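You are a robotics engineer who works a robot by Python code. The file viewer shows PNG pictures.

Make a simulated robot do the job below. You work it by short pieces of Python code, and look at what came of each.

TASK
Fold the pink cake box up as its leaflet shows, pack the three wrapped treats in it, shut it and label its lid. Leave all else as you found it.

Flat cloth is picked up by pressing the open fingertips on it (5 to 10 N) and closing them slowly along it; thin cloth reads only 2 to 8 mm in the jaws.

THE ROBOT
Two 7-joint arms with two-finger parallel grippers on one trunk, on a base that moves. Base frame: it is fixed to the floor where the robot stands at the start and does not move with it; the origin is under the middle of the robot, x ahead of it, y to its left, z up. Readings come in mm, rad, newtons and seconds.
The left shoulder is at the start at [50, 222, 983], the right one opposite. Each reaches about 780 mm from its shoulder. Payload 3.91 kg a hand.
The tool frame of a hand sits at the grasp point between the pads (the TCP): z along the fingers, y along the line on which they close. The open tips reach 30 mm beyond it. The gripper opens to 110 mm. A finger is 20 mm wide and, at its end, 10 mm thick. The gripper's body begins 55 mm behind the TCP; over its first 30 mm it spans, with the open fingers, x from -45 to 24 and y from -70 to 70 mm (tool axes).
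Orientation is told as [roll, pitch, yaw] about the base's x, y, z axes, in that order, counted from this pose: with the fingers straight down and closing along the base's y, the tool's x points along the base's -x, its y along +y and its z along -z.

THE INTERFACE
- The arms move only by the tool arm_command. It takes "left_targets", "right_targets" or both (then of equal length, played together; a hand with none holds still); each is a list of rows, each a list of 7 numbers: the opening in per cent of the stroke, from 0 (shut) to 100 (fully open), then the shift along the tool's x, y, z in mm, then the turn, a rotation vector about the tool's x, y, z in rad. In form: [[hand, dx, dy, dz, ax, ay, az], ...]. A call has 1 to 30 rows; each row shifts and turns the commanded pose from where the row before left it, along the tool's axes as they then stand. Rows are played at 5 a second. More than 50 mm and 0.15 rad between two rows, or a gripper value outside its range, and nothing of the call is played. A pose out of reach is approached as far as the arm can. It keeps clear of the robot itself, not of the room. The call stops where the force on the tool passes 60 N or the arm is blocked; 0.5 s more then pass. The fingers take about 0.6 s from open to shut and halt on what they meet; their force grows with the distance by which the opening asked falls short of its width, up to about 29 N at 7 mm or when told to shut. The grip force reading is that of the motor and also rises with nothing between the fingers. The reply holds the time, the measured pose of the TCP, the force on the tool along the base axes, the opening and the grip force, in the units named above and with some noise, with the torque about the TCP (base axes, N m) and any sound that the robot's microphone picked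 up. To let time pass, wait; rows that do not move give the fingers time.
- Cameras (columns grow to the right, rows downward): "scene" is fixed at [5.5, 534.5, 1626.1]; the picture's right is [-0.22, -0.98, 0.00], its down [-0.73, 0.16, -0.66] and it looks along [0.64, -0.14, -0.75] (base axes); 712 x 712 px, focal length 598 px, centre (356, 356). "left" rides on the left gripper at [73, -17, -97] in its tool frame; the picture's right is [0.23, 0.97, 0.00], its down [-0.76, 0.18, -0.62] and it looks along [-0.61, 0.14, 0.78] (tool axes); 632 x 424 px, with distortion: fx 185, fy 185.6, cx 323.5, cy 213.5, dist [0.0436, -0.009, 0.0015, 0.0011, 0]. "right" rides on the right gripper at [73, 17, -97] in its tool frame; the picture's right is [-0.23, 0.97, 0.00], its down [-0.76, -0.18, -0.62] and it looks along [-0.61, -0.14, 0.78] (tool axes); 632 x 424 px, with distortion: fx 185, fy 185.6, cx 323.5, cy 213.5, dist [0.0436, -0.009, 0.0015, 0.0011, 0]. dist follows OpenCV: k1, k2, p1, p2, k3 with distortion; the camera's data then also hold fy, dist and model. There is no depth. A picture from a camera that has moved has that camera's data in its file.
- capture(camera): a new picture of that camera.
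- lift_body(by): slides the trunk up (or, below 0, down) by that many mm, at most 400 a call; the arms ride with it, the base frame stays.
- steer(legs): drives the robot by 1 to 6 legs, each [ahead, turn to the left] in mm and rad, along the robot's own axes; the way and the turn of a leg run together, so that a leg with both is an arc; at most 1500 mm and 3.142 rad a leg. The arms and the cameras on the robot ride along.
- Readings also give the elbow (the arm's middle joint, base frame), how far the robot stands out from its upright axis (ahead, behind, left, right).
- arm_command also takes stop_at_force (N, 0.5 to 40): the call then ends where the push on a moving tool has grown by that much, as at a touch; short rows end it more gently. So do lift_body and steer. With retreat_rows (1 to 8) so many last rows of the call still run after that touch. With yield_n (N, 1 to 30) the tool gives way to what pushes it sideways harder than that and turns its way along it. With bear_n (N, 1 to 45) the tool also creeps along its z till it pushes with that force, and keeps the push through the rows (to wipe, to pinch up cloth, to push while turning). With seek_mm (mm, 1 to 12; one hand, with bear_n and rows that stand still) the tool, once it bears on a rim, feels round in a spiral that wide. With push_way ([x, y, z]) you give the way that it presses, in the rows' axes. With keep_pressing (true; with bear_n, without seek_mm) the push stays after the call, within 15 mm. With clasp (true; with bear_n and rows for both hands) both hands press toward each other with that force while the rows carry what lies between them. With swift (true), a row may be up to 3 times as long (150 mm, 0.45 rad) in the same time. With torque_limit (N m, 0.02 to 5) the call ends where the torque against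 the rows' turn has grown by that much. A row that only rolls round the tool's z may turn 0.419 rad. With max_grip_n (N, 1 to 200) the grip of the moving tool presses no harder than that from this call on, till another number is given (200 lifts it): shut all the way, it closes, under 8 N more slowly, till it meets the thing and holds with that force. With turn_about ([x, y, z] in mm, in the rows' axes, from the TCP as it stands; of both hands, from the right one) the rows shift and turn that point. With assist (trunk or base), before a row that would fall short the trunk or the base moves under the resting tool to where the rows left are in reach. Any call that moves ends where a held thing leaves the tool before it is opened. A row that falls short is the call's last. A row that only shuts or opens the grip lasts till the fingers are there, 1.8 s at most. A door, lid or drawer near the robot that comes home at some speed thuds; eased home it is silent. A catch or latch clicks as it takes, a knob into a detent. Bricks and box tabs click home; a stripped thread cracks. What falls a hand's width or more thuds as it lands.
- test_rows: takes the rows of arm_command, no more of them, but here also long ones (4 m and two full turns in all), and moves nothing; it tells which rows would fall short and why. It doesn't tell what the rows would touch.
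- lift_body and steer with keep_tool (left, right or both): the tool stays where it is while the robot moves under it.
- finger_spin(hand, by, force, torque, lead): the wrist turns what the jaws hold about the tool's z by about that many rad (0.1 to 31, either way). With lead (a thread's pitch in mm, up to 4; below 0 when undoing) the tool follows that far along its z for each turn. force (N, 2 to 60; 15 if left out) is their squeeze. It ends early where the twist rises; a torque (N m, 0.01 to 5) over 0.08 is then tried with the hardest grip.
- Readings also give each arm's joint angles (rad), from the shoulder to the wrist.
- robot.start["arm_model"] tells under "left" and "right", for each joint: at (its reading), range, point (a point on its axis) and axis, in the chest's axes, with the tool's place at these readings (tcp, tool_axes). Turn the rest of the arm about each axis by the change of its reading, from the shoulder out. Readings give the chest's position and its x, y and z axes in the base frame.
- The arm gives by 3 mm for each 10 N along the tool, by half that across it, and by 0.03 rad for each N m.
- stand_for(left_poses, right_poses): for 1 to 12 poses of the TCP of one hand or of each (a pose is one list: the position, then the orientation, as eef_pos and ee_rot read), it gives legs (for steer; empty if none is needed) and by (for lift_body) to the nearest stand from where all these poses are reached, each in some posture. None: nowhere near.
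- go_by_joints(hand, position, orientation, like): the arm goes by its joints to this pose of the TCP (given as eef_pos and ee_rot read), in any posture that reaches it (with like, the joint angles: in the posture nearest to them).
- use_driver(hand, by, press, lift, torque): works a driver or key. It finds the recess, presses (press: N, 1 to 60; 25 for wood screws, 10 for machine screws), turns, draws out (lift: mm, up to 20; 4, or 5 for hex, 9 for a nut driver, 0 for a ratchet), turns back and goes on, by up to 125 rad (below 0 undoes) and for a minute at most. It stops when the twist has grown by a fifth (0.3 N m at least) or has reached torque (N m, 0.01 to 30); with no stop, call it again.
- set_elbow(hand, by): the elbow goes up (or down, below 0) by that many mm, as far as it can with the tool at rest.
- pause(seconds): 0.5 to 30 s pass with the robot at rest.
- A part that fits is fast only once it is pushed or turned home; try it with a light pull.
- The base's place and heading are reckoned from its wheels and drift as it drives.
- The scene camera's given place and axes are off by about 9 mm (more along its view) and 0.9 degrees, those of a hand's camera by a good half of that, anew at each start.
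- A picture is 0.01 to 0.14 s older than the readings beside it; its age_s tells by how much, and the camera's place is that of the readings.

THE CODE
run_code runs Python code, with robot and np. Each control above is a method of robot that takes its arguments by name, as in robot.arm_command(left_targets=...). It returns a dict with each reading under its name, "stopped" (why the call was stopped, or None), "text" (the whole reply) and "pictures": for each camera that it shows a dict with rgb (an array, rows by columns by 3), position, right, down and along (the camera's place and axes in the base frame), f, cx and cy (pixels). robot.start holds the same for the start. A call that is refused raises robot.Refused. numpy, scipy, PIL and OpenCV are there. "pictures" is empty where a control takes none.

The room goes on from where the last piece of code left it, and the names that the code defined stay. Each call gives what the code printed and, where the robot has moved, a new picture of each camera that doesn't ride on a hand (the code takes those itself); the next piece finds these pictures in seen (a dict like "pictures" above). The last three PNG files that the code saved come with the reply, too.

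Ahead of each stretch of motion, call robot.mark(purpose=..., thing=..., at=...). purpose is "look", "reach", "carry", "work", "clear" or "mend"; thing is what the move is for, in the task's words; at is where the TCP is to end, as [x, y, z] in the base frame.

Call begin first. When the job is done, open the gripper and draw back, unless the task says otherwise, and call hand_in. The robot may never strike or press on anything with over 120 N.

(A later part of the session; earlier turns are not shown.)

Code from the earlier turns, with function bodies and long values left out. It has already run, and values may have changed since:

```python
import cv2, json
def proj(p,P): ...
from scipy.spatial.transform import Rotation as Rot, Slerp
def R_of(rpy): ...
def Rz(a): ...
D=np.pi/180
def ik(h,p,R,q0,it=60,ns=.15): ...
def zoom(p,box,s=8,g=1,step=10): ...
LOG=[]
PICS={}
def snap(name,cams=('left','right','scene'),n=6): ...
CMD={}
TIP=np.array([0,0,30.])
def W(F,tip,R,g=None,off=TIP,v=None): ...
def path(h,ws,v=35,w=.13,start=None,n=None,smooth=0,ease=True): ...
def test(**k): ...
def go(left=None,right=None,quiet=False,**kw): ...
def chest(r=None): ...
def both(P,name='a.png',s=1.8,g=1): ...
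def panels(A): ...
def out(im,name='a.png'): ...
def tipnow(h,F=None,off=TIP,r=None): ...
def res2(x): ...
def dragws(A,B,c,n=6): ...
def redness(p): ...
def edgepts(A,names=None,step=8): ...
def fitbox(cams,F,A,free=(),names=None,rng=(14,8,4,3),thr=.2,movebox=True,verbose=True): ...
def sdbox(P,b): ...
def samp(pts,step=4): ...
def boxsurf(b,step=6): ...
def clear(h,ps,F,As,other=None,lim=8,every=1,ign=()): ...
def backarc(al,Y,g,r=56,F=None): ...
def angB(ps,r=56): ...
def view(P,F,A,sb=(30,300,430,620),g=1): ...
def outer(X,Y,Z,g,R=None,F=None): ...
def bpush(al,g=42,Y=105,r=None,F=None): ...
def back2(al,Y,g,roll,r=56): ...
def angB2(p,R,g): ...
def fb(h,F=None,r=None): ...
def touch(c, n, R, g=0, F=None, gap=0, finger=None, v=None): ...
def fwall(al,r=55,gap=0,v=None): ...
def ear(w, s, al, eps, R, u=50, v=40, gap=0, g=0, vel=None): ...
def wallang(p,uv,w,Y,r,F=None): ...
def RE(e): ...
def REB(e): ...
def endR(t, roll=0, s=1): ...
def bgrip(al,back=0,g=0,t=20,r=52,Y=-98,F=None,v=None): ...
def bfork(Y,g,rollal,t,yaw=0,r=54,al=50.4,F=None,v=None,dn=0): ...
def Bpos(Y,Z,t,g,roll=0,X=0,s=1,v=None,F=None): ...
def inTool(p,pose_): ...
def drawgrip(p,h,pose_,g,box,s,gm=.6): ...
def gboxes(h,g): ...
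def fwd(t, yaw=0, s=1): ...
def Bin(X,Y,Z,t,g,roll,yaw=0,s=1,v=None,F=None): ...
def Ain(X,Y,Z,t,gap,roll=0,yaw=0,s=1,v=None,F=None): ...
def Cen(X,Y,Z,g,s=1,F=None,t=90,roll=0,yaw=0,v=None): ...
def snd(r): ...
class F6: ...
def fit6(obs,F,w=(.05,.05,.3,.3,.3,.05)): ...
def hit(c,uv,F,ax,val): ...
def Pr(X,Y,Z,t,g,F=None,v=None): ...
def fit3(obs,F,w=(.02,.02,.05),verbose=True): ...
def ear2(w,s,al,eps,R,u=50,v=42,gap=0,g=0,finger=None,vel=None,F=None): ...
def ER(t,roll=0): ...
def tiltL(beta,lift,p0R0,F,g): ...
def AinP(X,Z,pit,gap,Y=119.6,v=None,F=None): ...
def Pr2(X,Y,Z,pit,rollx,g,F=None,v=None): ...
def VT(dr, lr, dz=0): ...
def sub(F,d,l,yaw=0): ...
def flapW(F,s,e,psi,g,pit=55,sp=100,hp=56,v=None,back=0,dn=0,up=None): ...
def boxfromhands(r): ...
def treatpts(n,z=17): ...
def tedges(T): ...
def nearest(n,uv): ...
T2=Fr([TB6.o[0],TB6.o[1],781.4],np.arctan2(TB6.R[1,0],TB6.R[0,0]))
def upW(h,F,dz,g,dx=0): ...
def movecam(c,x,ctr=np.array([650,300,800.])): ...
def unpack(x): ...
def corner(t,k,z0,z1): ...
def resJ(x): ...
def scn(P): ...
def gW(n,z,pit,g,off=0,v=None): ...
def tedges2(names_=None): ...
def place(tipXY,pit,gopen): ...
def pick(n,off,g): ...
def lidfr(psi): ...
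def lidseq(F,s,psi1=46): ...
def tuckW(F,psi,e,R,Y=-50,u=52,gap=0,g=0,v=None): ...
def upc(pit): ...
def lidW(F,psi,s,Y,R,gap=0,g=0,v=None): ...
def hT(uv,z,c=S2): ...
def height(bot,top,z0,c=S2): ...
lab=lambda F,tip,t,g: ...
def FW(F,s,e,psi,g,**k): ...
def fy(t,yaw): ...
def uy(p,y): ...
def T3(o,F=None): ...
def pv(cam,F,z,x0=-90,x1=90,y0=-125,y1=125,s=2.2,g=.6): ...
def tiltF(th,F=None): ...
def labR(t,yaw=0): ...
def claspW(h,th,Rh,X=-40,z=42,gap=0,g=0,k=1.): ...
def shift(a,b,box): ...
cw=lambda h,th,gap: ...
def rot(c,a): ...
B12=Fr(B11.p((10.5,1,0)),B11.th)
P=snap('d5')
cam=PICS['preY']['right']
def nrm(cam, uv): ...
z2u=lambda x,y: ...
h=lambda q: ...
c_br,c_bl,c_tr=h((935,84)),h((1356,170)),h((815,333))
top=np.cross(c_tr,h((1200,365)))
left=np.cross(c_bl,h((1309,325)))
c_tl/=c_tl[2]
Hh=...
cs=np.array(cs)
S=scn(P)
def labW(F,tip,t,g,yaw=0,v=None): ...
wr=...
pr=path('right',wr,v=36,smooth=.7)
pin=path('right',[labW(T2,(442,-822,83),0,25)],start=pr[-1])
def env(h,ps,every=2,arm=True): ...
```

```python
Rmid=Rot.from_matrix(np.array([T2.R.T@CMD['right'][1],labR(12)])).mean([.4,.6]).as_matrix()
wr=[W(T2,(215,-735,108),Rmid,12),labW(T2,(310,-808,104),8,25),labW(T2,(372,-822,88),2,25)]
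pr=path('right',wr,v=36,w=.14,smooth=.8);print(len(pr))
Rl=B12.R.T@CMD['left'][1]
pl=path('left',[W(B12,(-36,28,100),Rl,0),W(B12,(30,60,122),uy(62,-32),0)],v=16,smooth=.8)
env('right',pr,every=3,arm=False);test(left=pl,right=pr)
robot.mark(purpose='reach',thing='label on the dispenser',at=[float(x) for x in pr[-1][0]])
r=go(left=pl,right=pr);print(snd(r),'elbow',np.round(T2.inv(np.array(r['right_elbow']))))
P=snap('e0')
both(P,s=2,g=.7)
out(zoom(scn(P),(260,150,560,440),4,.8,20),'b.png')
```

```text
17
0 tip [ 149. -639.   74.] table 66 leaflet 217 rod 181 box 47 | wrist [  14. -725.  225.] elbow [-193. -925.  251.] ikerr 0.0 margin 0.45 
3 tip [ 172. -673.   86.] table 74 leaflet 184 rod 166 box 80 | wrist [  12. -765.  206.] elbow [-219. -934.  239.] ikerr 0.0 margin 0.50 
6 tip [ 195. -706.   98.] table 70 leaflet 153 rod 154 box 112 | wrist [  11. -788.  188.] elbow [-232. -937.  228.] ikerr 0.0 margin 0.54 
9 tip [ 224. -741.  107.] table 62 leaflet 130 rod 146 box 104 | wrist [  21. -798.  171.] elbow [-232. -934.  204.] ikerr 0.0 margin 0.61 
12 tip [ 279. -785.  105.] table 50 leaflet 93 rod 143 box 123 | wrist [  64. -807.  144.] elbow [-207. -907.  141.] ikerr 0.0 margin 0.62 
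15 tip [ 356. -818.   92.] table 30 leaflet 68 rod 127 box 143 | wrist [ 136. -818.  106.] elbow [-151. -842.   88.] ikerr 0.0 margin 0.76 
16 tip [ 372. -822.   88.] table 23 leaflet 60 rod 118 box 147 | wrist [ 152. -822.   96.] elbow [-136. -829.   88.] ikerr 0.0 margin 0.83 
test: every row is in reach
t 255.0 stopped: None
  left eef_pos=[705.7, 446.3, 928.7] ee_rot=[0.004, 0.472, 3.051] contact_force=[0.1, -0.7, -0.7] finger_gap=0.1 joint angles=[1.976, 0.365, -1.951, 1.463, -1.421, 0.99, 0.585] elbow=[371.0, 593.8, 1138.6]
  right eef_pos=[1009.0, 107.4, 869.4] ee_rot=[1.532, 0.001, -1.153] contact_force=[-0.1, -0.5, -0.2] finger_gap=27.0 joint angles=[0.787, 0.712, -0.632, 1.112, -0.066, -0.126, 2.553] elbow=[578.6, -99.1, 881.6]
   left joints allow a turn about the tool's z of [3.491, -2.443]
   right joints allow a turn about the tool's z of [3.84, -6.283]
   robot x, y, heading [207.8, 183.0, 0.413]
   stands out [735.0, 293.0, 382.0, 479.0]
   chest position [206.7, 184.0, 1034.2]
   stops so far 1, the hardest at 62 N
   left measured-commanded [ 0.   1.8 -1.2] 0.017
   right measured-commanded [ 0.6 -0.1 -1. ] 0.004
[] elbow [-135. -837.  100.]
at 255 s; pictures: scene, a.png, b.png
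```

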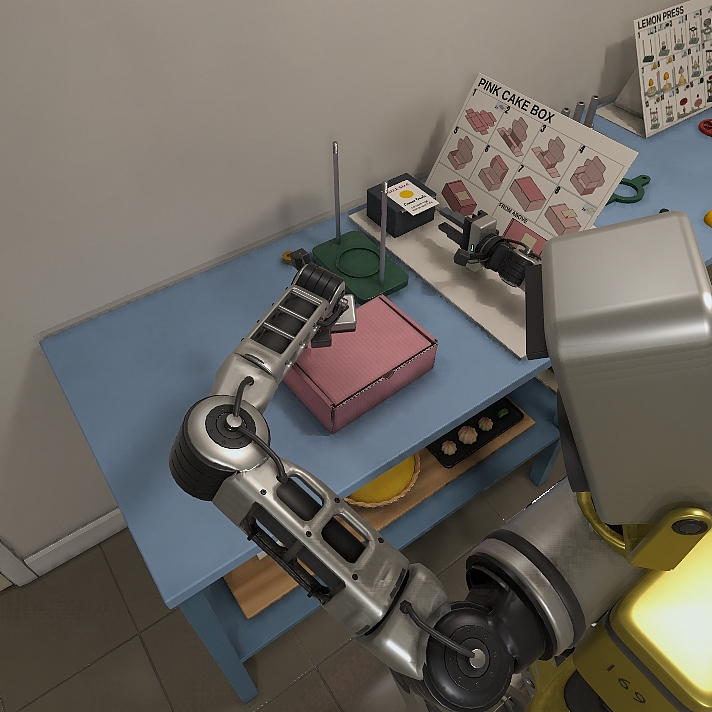

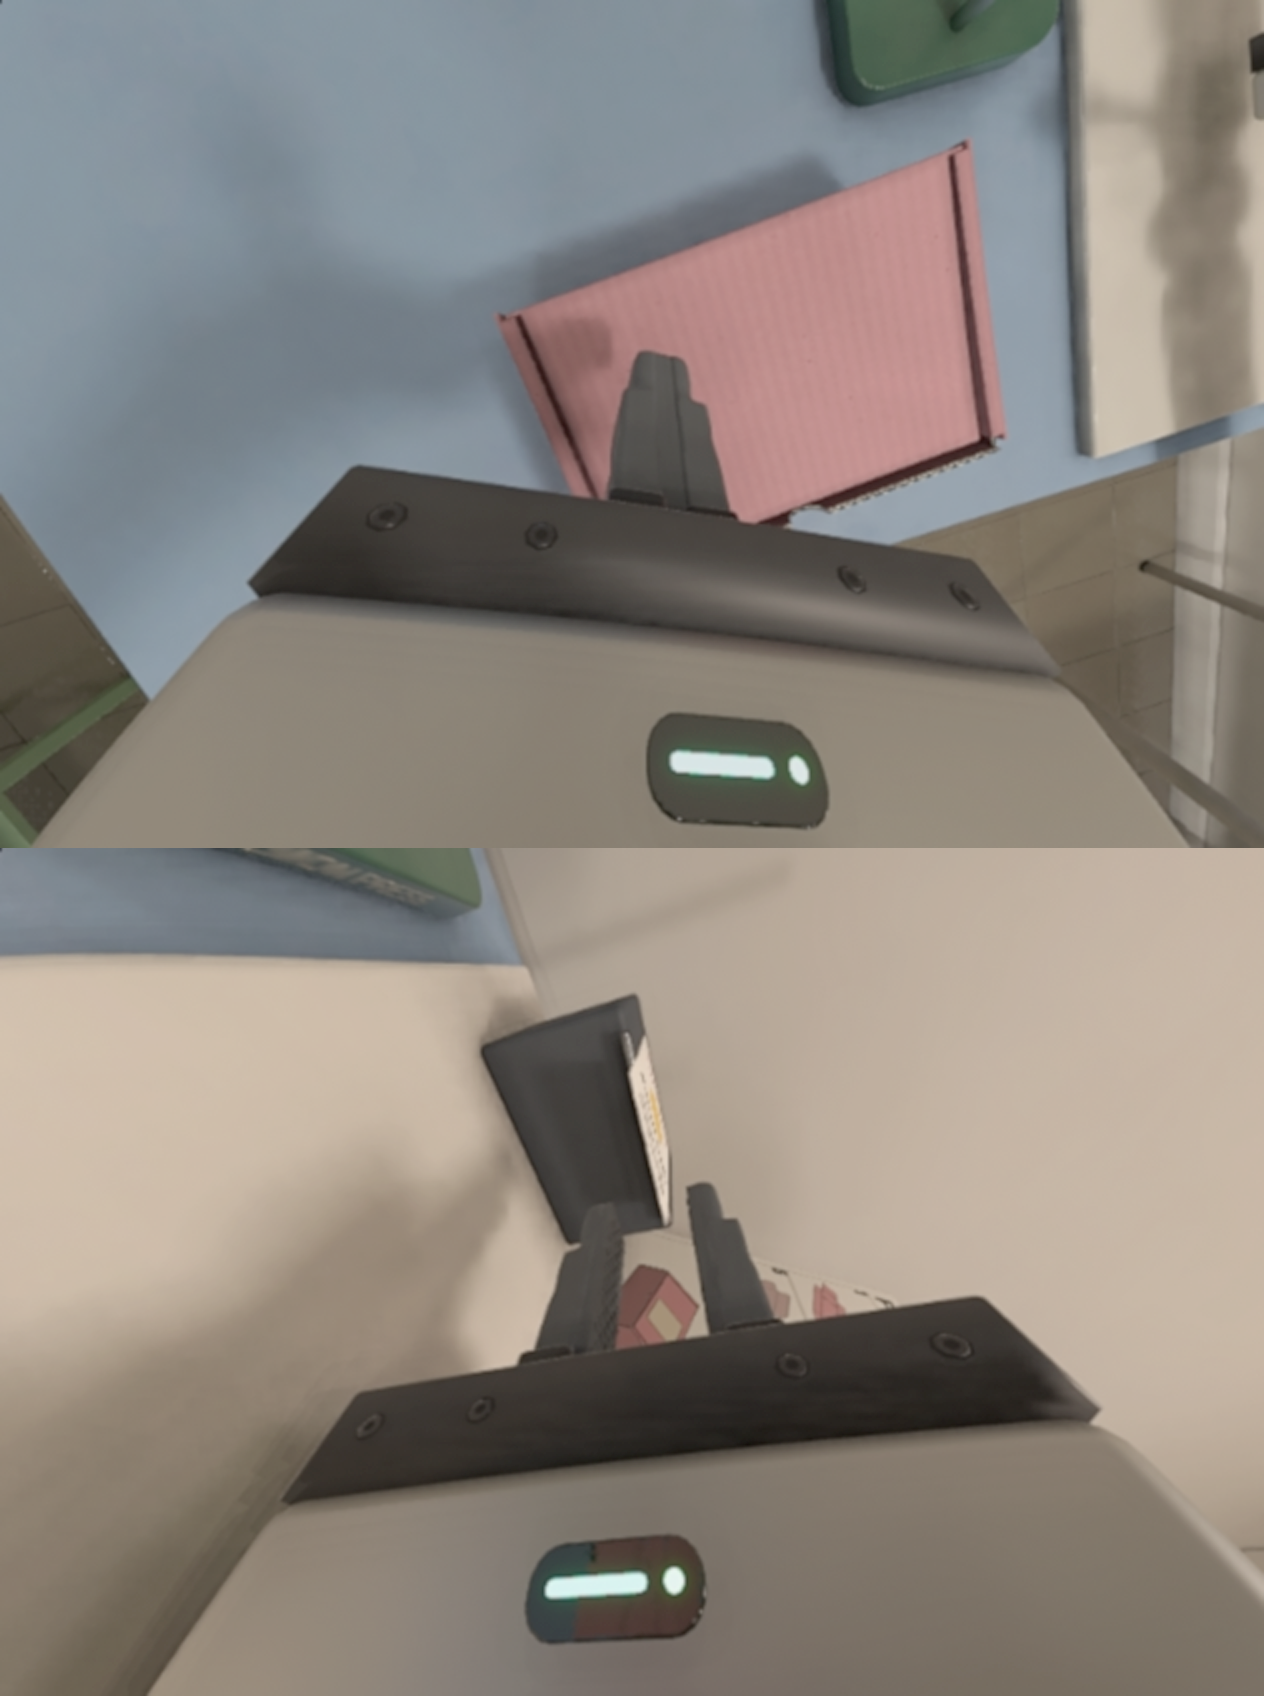

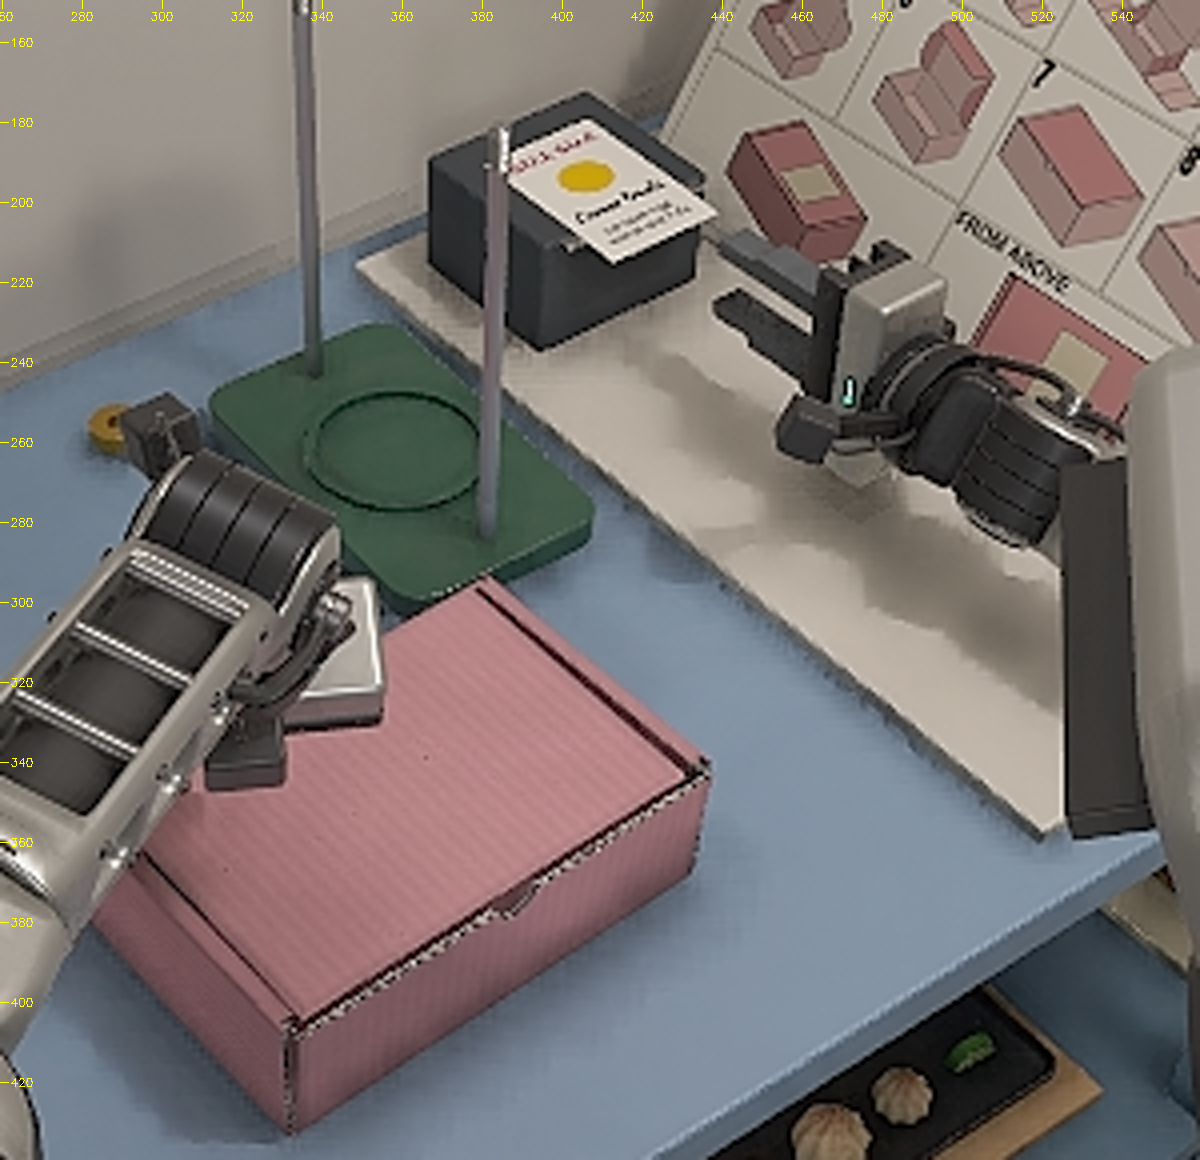

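```python
L,Rr,S=P['left'],P['right'],scn(P)
out(np.hstack([zoom(Rr,(290,65,360,200),8,.8,10),np.vstack([zoom(S,(375,168,445,222),10,.8,10),zoom(S,(415,195,485,249),10,.8,10)])]))
a=np.hstack([zoom(L,(235,140,295,200),8,.7),zoom(L,(455,55,515,115),8,.7),zoom(L,(465,190,525,250),8,.7)])
c=np.hstack([zoom(S,(305,385,365,445),8,.7),zoom(S,(400,320,460,380),8,.7),zoom(S,(350,275,410,335),8,.7)])
out(np.vstack([a,c]),'b.png')
```

```text
at 255 s; pictures: a.png, b.png
```

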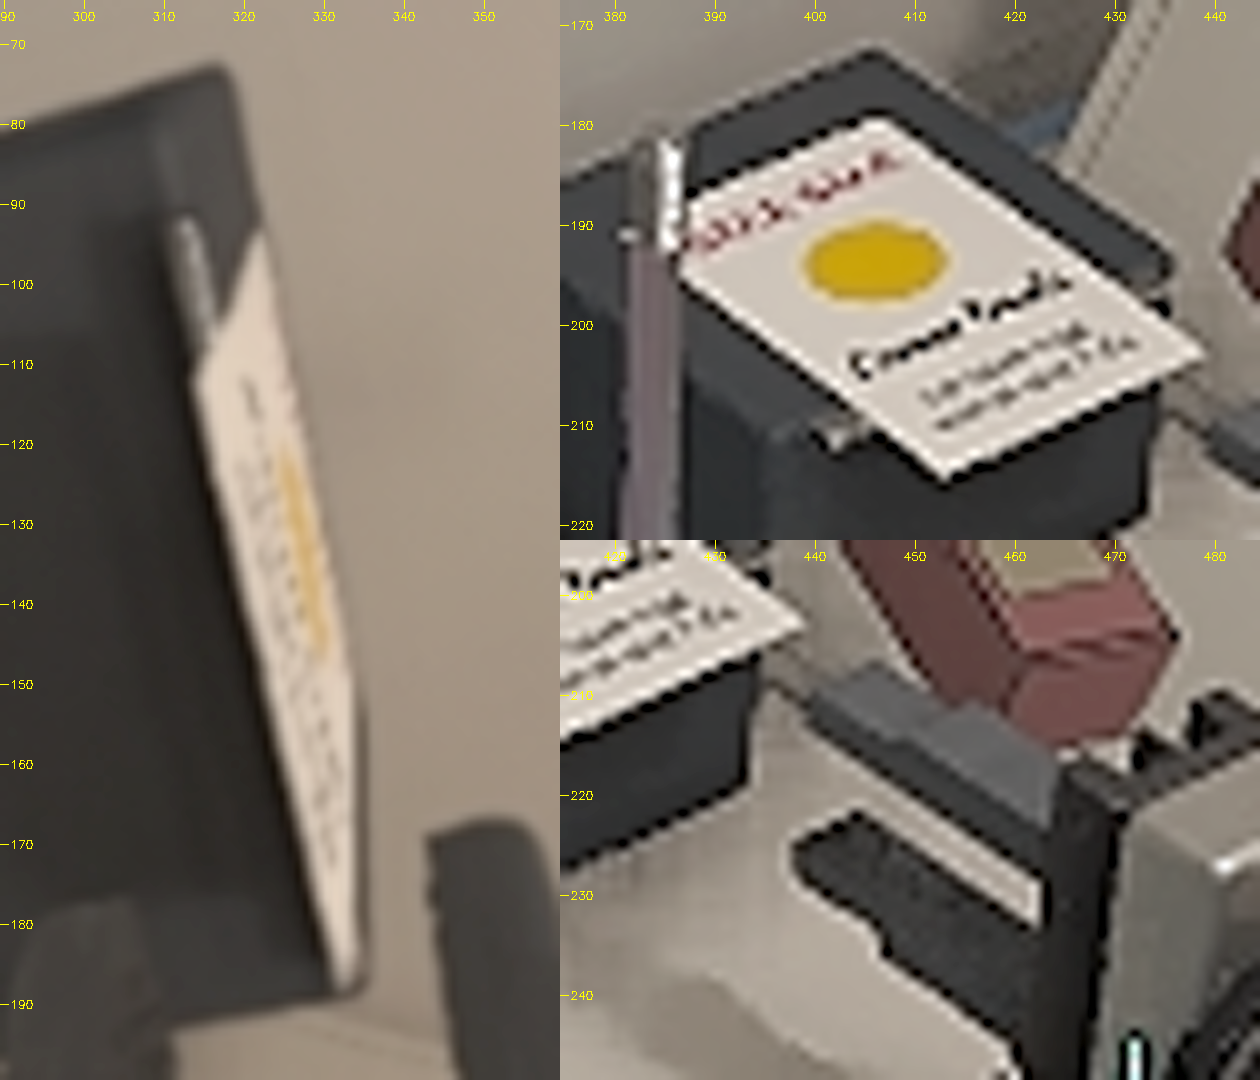

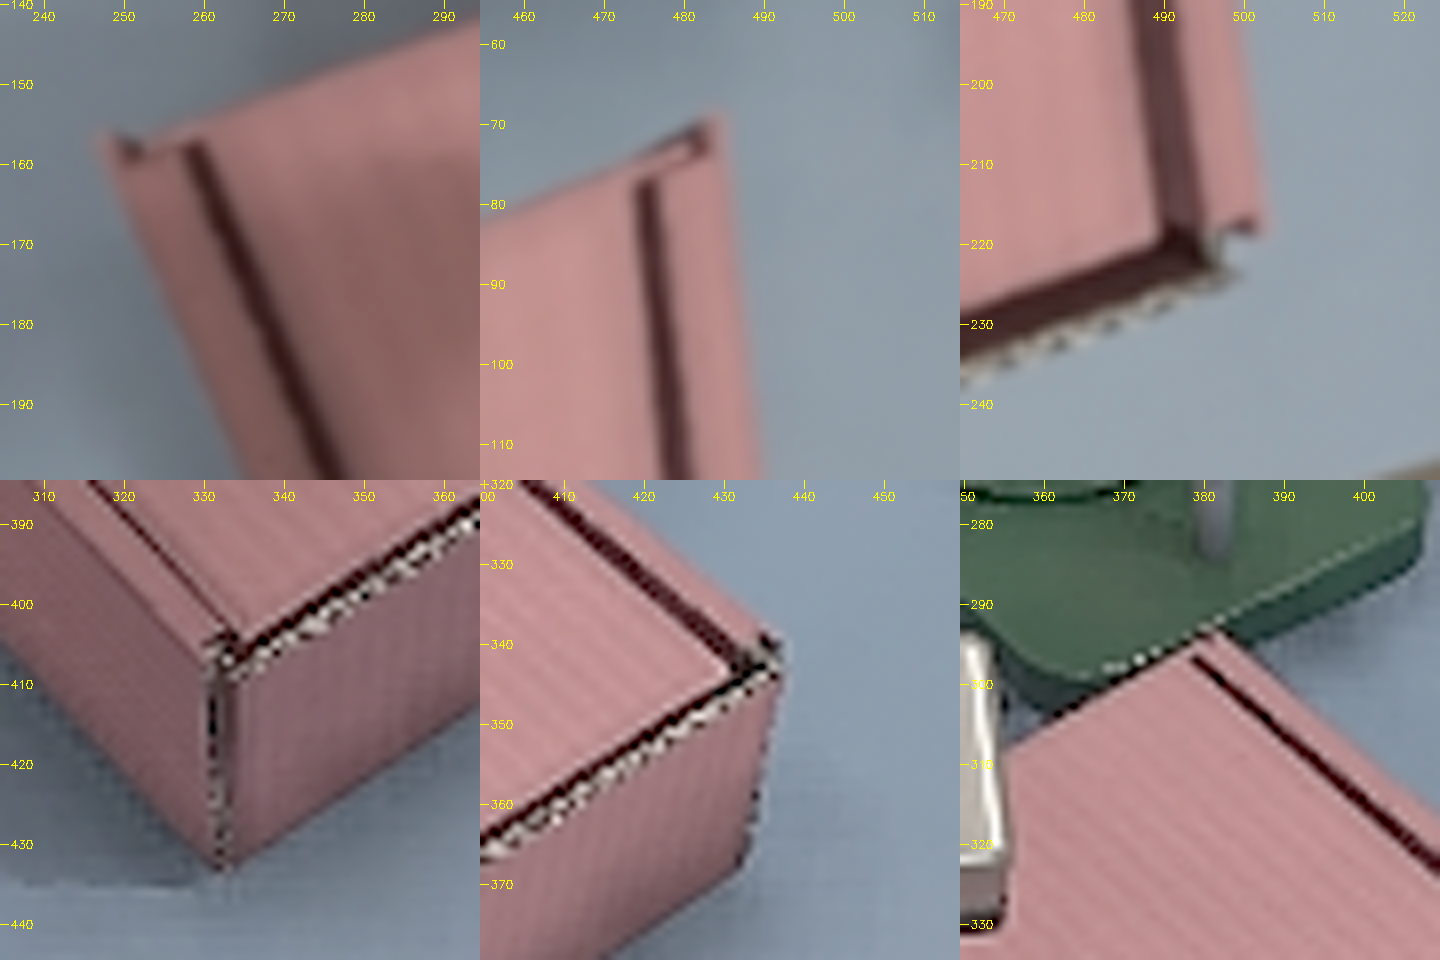

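```python
cor={'FL':[(Rr,313.7,111),(S,413,215.8)],'FR':[(Rr,332,189.5),(S,439.3,202.7)],'BL':[(Rr,322,92.5),(S,379.8,191)],'BR':[(Rr,333.8,150),(S,406.3,178.8)]}
C_={k:T3(o,T2) for k,o in cor.items()};print(C_)
print('bar L',T3([(Rr,312.5,92.5),(S,402,211.3)],T2))
p,R=np.array(LOG[-1]['right_eef_pos']),R_of(LOG[-1]['right_ee_rot'])
print('tool axes',np.round(T2.R.T@R,2))
for y in(13.5,23.5,-13.5,-23.5):
    print(y,[ (np.round(np.ravel(proj(S,np.array([p+R@[x,y,30]]))[0]),1),np.round(np.ravel(proj(Rr,np.array([p+R@[x,y,30]]))[0]),1)) for x in(10,-10)])
obs=[(L,(77,119,79),(246.7,156)),(L,(77,-119,79),(484.8,69)),(L,(-77,-119,79),(503.5,218.5)),(S,(-77,119,0),(332,433.8)),(S,(-77,119,79),(330.3,405)),(S,(77,-119,79),(381,292.5)),(S,(-77,-119,79),(437,339.5)),(S,(-77,-119,0),(432.3,368))]
B13=fit3(obs,B12)
print('lid FR',T3([(L,489,219.5),(S,431.3,344)],B13),'lid BR',T3([(L,474,77),(S,378,296.7)],B13),'ridge FR',T3([(L,503.5,218.5),(S,437,339.5)],B13),'wall FR',T3([(L,498.5,223.5),(S,437.3,343.5)],B13))
```

```text
{'FL': array([ 417.2, -778.6,   86.3]), 'FR': array([ 421.2, -857.5,   85.2]), 'BL': array([ 535.4, -779.3,   86.8]), 'BR': array([ 536.9, -857.4,   87.4])}
bar L [ 444.1 -769.2   86.1]
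tool axes [[-0.    0.04  1.  ]
 [ 1.   -0.    0.  ]
 [ 0.    1.   -0.04]]
13.5 [(array([438.8, 214.6]), array([339.5, 169.7])), (array([445.8, 211.2]), array([344. , 192.3]))]
23.5 [(array([439.1, 210.5]), array([353. , 166.7])), (array([446.1, 207.2]), array([356.4, 189.8]))]
-13.5 [(array([437.9, 225.3]), array([304.4, 177.4])), (array([444.8, 221.9]), array([311.6, 198.8]))]
-23.5 [(array([437.6, 229.1]), array([291.9, 180.1])), (array([444.4, 225.8]), array([300., 201.]))]
[ 0.27  2.34 -0.62] [-1.4  1.   3.1 -1.9  2.1  0.5 -1.2  1.4 -1.4  2.5 -0.6  1.7 -0.8  0.4  0.   0.7]
lid FR [ -75.2 -108.7   72.2] lid BR [  74.4 -109.9   76.9] ridge FR [ -76.9 -120.3   77.4] wall FR [ -82.5 -116.2   74.7]
at 255 s; pictures: none, as the robot has not moved
```

```python
pr=path('right',[labW(T2,(402,-818.5,86),0,20,yaw=.7),labW(T2,(437.5,-818,86),0,16,yaw=.7,v=14)],v=20,smooth=.5)
print(len(pr));test(right=pr)
robot.mark(purpose='reach',thing='label on the dispenser',at=[float(x) for x in pr[-1][0]])
r=go(right=pr+[pr[-1]]);print(snd(r),fb('right',T2),np.round(tipnow('right',T2),1))
P=snap('e1',cams=('right','scene'))
out(np.hstack([zoom(P['right'],(270,70,380,250),6,.7,10),np.vstack([zoom(scn(P),(385,175,455,229),10,.8,10),zoom(scn(P),(385,175,455,229),10,.5,10)])]))
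```

```text
6
test: every row is in reach
t 256.6 stopped: None
  left eef_pos=[705.7, 446.4, 928.8] ee_rot=[0.002, 0.474, 3.051] contact_force=[0.7, 0.1, -0.2] finger_gap=0.1 joint angles=[1.976, 0.365, -1.951, 1.463, -1.422, 0.991, 0.585] elbow=[371.0, 593.8, 1138.6]
  right eef_pos=[1067.6, 138.7, 866.9] ee_rot=[1.569, -0.001, -1.139] contact_force=[0.0, 1.2, 0.1] finger_gap=18.3 joint angles=[1.087, 0.428, -0.651, 0.44, -0.127, 0.208, 2.456] elbow=[617.3, -4.4, 919.6]
   right joints allow a turn about the tool's z of [1.047, -5.934]
   robot x, y, heading [207.7, 183.0, 0.413]
   stands out [801.0, 293.0, 382.0, 438.0]
   chest position [206.6, 184.1, 1034.2]
   stops so far 1, the hardest at 62 N
   right measured-commanded [ 0.8  1.5 -0.5] 0.004
[] (array([0.5, 1.1, 0.1]), array([-0.01,  0.01,  0.01])) [ 438.8 -816.9   85.4]
at 257 s; pictures: scene, a.png
```

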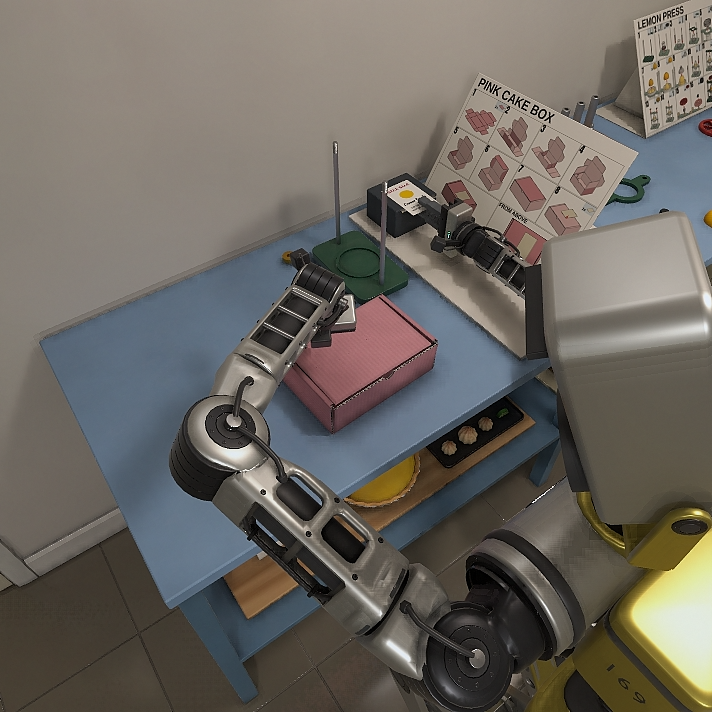

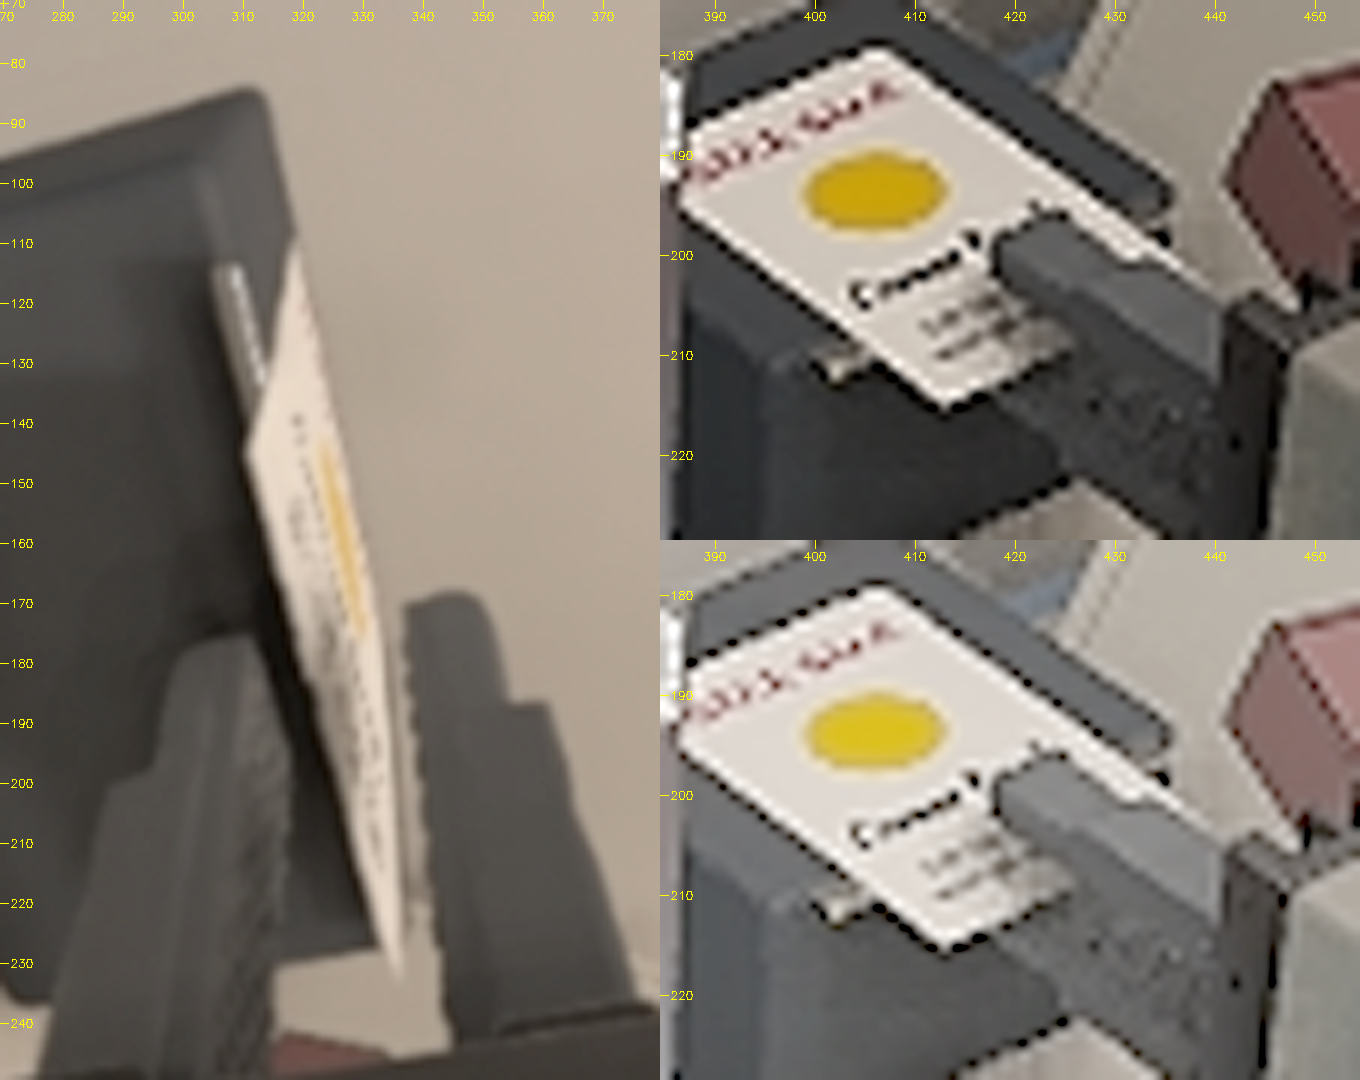

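```python
R1_=P['right']
def toolF(h,r=None):
    r=r or LOG[-1];return F6(np.array(r[h+'_eef_pos'],float),R_of(r[h+'_ee_rot']))
TF=toolF('right')
new={'FL':(310.5,145),'FR':(337,233),'BL':(318.8,108),'BR':(333.5,175)}
for k,o in cor.items(): print(k,T3(o+[(R1_,)+new[k]],T2),T3(o+[(R1_,)+new[k]],TF), np.round(hit(R1_,new[k],TF,0,{'L':38,'R':-39}[k[1]]),1))
p,R,g=CMD['right']
r=go(right=[(p,R,0.)]*2);print(snd(r),fb('right',T2),r['right_grasp_force'])
P=snap('e2',cams=('right','scene'))
out(np.hstack([zoom(P['right'],(270,70,380,250),6,.7,10),np.vstack([zoom(scn(P),(385,175,455,229),10,.8,10),zoom(scn(P),(385,175,455,229),10,.5,10)])]))
```

```text
FL [ 417.4 -778.6   86.1] [38.6  0.6  9.1] [38.   0.1 11. ]
FR [ 422.  -856.6   85.8] [-39.5   0.3  12.5] [-39.    1.1  15.4]
BL [ 535.1 -779.    87. ] [ 36.4   1.7 126.9] [ 38.    2.4 119. ]
BR [ 537.1 -857.7   87.2] [-42.4   1.9 127.6] [-39.    2.2 120.2]
t 257.4 stopped: None
  left eef_pos=[705.6, 446.4, 928.7] ee_rot=[0.002, 0.474, 3.051] contact_force=[0.1, 0.7, 0.1] finger_gap=0.1 joint angles=[1.976, 0.365, -1.951, 1.463, -1.421, 0.99, 0.585] elbow=[371.0, 593.8, 1138.6]
  right eef_pos=[1067.7, 138.6, 867.1] ee_rot=[1.569, -0.001, -1.139] contact_force=[-0.3, 0.2, 0.8] finger_gap=0.2 joint angles=[1.087, 0.426, -0.648, 0.44, -0.127, 0.208, 2.452] elbow=[617.8, -1.0, 921.0]
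   right joints allow a turn about the tool's z of [1.047, -5.934]
   robot x, y, heading [207.8, 183.0, 0.413]
   stands out [801.0, 293.0, 382.0, 438.0]
   chest position [206.6, 184.1, 1034.2]
   stops so far 1, the hardest at 62 N
   right measured-commanded [ 0.9  1.4 -0.3] 0.004
[] (array([-0.2,  0.3,  0.8]), array([ 0.02, -0.04,  0.27])) 28.9
at 257 s; pictures: scene, a.png
```

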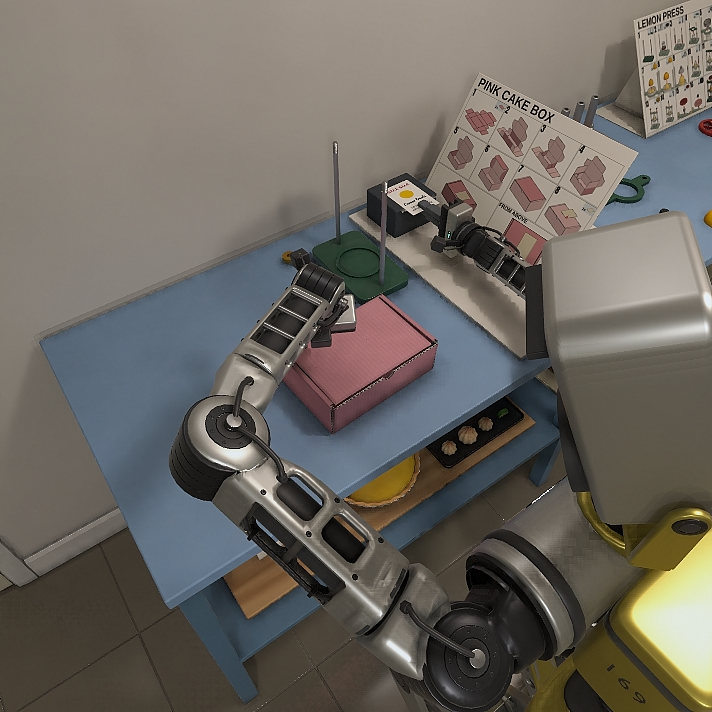

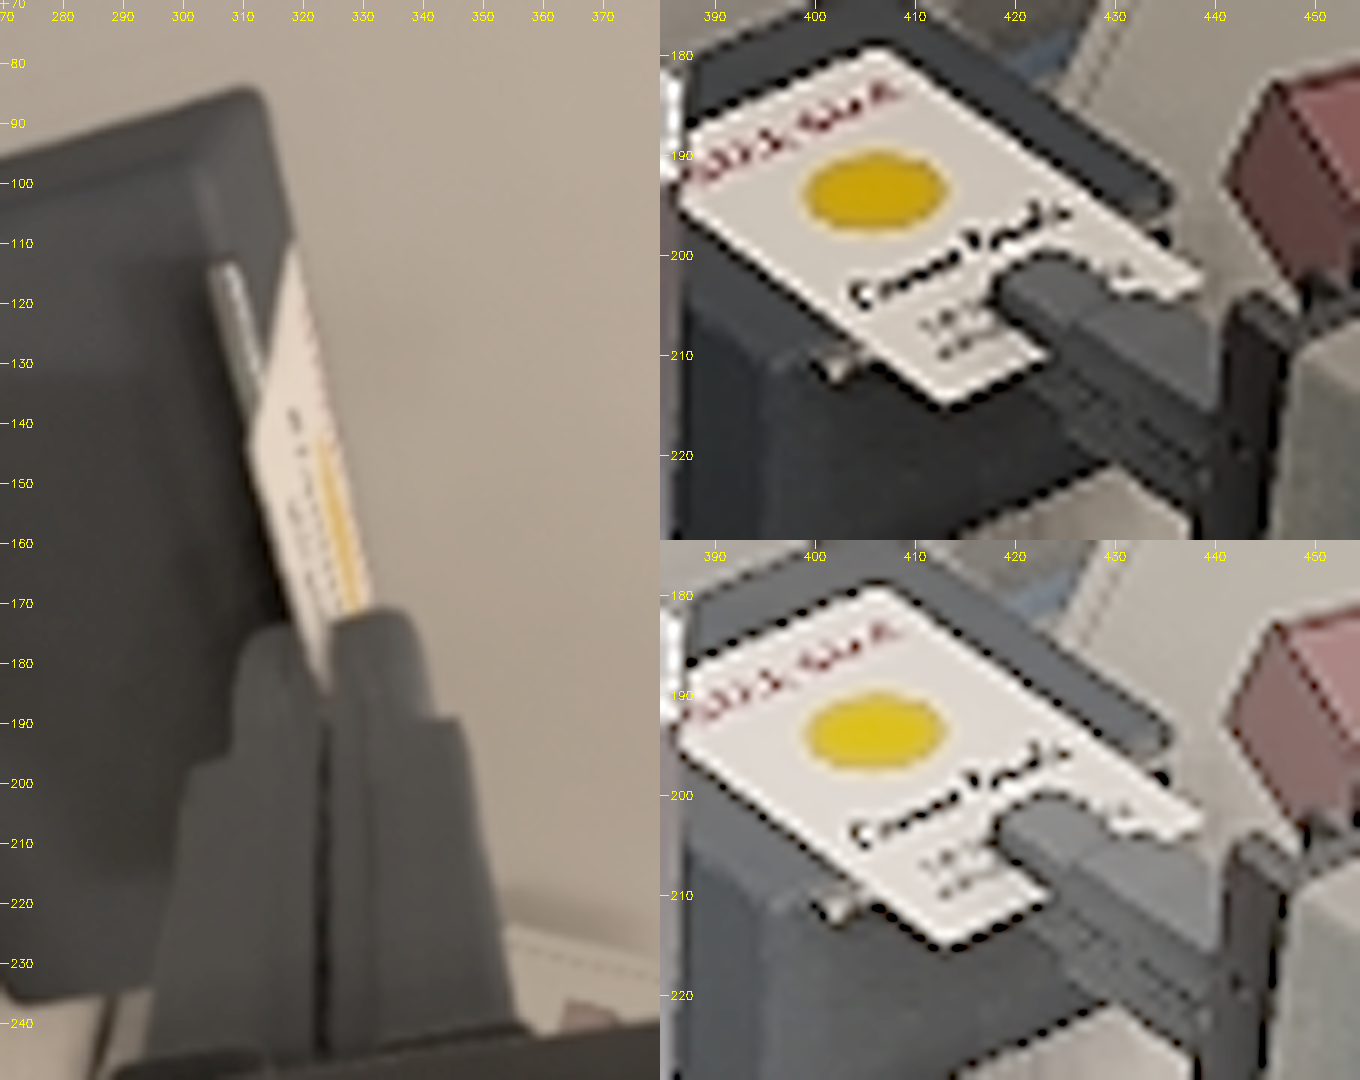

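```python
pr=path('right',[labW(T2,(412,-818,104),0,0,yaw=.7)],v=5,ease=False)
robot.mark(purpose='carry',thing='label',at=[float(x) for x in pr[-1][0]])
r=go(right=pr,stop_at_force=18);print(snd(r),fb('right',T2),r['right_grasp_force'],np.round(tipnow('right',T2),1))
P=snap('e3',cams=('right','scene'))
out(np.hstack([zoom(P['right'],(250,70,380,250),6,.7,10),np.vstack([zoom(scn(P),(380,165,460,225),9,.8,10),zoom(scn(P),(380,165,460,225),9,.5,10)])]))
```

```text
t 259.3 stopped: None
  left eef_pos=[705.7, 446.4, 928.7] ee_rot=[0.002, 0.474, 3.051] contact_force=[-0.3, 0.5, 0.4] finger_gap=0.1 joint angles=[1.976, 0.365, -1.951, 1.463, -1.421, 0.99, 0.585] elbow=[371.0, 593.8, 1138.6]
  right eef_pos=[1043.8, 128.3, 885.2] ee_rot=[1.568, -0.001, -1.142] contact_force=[-0.1, 0.7, 0.9] finger_gap=0.2 joint angles=[0.96, 0.588, -0.689, 0.827, -0.077, 0.005, 2.522] elbow=[604.6, -55.9, 902.6]
   right joints allow a turn about the tool's z of [3.316, -6.283]
   robot x, y, heading [207.8, 183.0, 0.413]
   stands out [776.0, 293.0, 382.0, 448.0]
   chest position [206.7, 184.0, 1034.2]
   stops so far 1, the hardest at 62 N
   right measured-commanded [ 0.3  1.4 -0.2] 0.003
[] (array([0.2, 0.7, 0.9]), array([-0.01,  0.01, -0.03])) 28.6 [ 412.9 -816.9  103.7]
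at 259 s; pictures: scene, a.png
```

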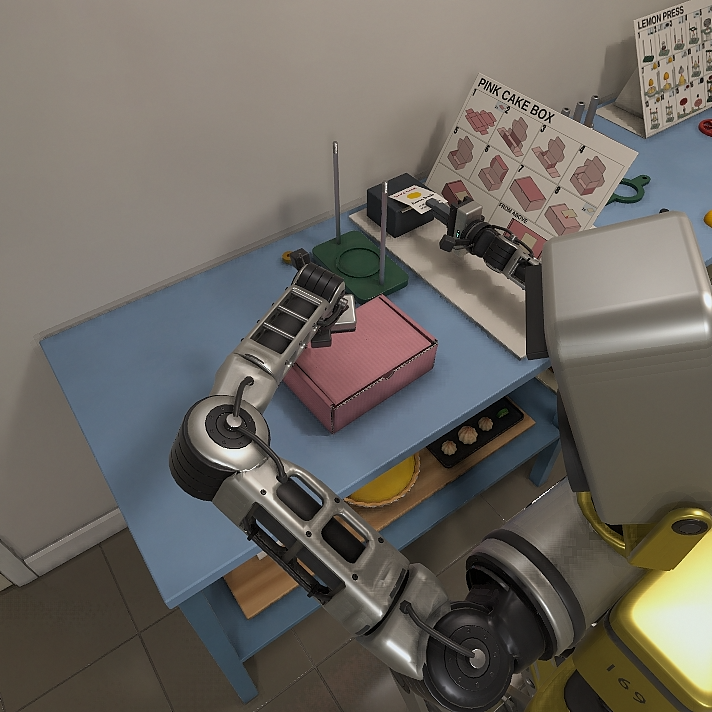

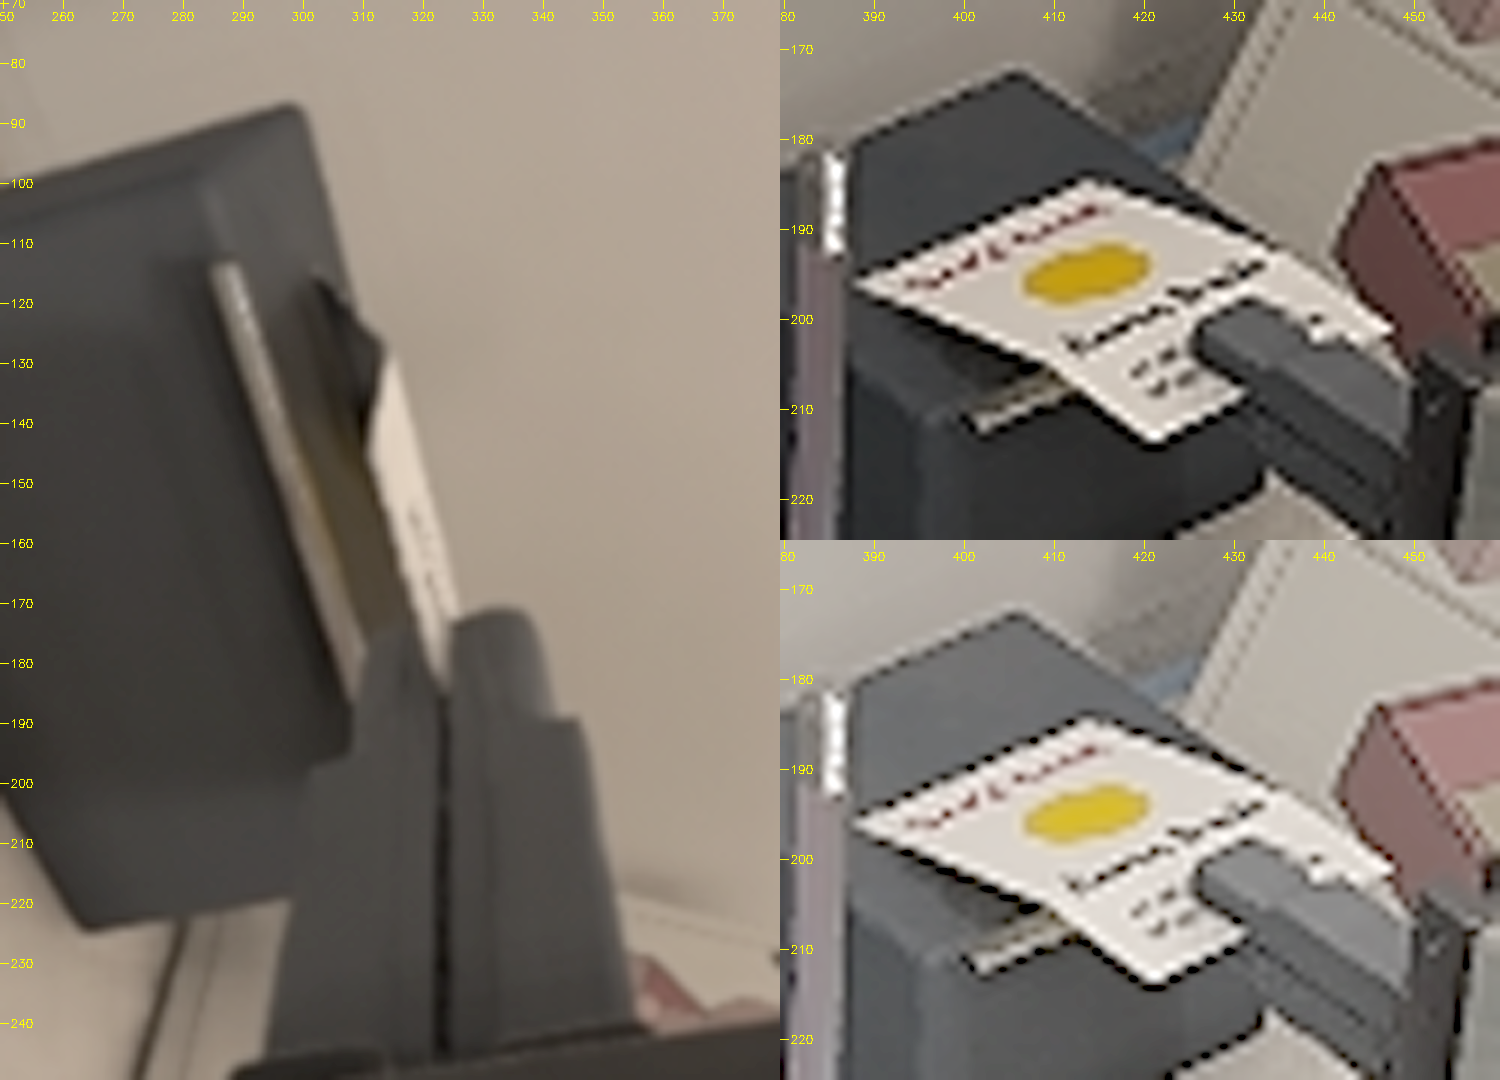

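```python
wr=[labW(T2,(375,-817,135),0,0,yaw=.7),labW(T2,(250,-775,160),0,0,yaw=1.5)]
pr=path('right',wr,v=26,smooth=.8)
pr2=path('right',[labW(T2,(175,-680,160),0,0,yaw=2),labW(B13,(-40,-20,150),0,0)],v=26,smooth=.8,start=pr[-1])
test(right=pr+pr2);env('right',pr+pr2,every=3,arm=False)
robot.mark(purpose='carry',thing='label',at=[float(x) for x in pr2[-1][0]])
r=go(right=pr+[pr[-1]]);print(snd(r),fb('right',T2),np.round(tipnow('right',T2),1))
P=snap('e4')
out(np.hstack([zoom(P['right'],(220,70,380,250),6,.7,10),zoom(scn(P),(410,175,490,295),9,.8,10)]))
both(P,'b.png',s=1.6,g=.7)
```

```text
test: every row is in reach
0 tip [ 403. -818.  111.] table 42 leaflet 69 rod 97 box 149 | wrist [ 183. -820.  111.] elbow [-105. -818.  116.] ikerr 0.0 margin 0.55 
3 tip [ 346. -807.  141.] table 72 leaflet 91 rod 133 box 146 | wrist [ 126. -810.  141.] elbow [-156. -850.   94.] ikerr 0.0 margin 0.72 
6 tip [ 282. -786.  154.] table 85 leaflet 115 rod 147 box 131 | wrist [  62. -791.  154.] elbow [-205. -856.   64.] ikerr 0.0 margin 0.78 
9 tip [ 242. -765.  160.] table 91 leaflet 148 rod 152 box 118 | wrist [  22. -771.  160.] elbow [-230. -843.   40.] ikerr 0.0 margin 0.58 
12 tip [ 196. -706.  160.] table 91 leaflet 209 rod 157 box 91 | wrist [ -24. -714.  160.] elbow [-250. -796.   -0.] ikerr 0.0 margin 0.34 
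15 tip [ 169. -639.  158.] table 100 leaflet 302 rod 172 box 49 | wrist [ -50. -647.  158.] elbow [-254. -731.  -29.] ikerr 0.0 margin 0.22 
18 tip [ 159. -565.  154.] table 96 leaflet 366 rod 191 box 40 | wrist [ -61. -573.  154.] elbow [-252. -669.  -39.] ikerr 0.0 margin 0.23 
21 tip [ 149. -491.  151.] table 93 leaflet 431 rod 234 box 44 | wrist [ -71. -499.  151.] elbow [-247. -629.  -38.] ikerr 0.0 margin 0.31 
22 tip [ 147. -479.  150.] table 92 leaflet 442 rod 242 box 45 | wrist [ -72. -487.  150.] elbow [-242. -628.  -37.] ikerr 0.0 margin 0.34 
t 261.5 stopped: None
  left eef_pos=[705.7, 446.5, 928.9] ee_rot=[0.002, 0.474, 3.051] contact_force=[0.5, 0.3, 0.0] finger_gap=0.1 joint angles=[1.976, 0.365, -1.95, 1.463, -1.421, 0.991, 0.583] elbow=[371.0, 593.8, 1138.6]
  right eef_pos=[880.4, 102.6, 942.8] ee_rot=[1.566, -0.002, -1.125] contact_force=[-0.6, 0.3, -0.3] finger_gap=0.2 joint angles=[0.403, 0.958, -0.358, 1.88, 0.005, -0.511, 2.566] elbow=[517.5, -186.0, 878.5]
   right joints allow a turn about the tool's z of [2.443, -6.283]
   robot x, y, heading [207.8, 183.0, 0.413]
   stands out [615.0, 293.0, 382.0, 535.0]
   chest position [206.5, 183.9, 1032.8]
   stops so far 1, the hardest at 62 N
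   right measured-commanded [2.3 2.2 1.4] 0.006
[] (array([-0.4,  0.5, -0.3]), array([ 0.01, -0.04,  0.  ])) [ 253.  -773.9  161.3]
at 262 s; pictures: scene, a.png, b.png
```

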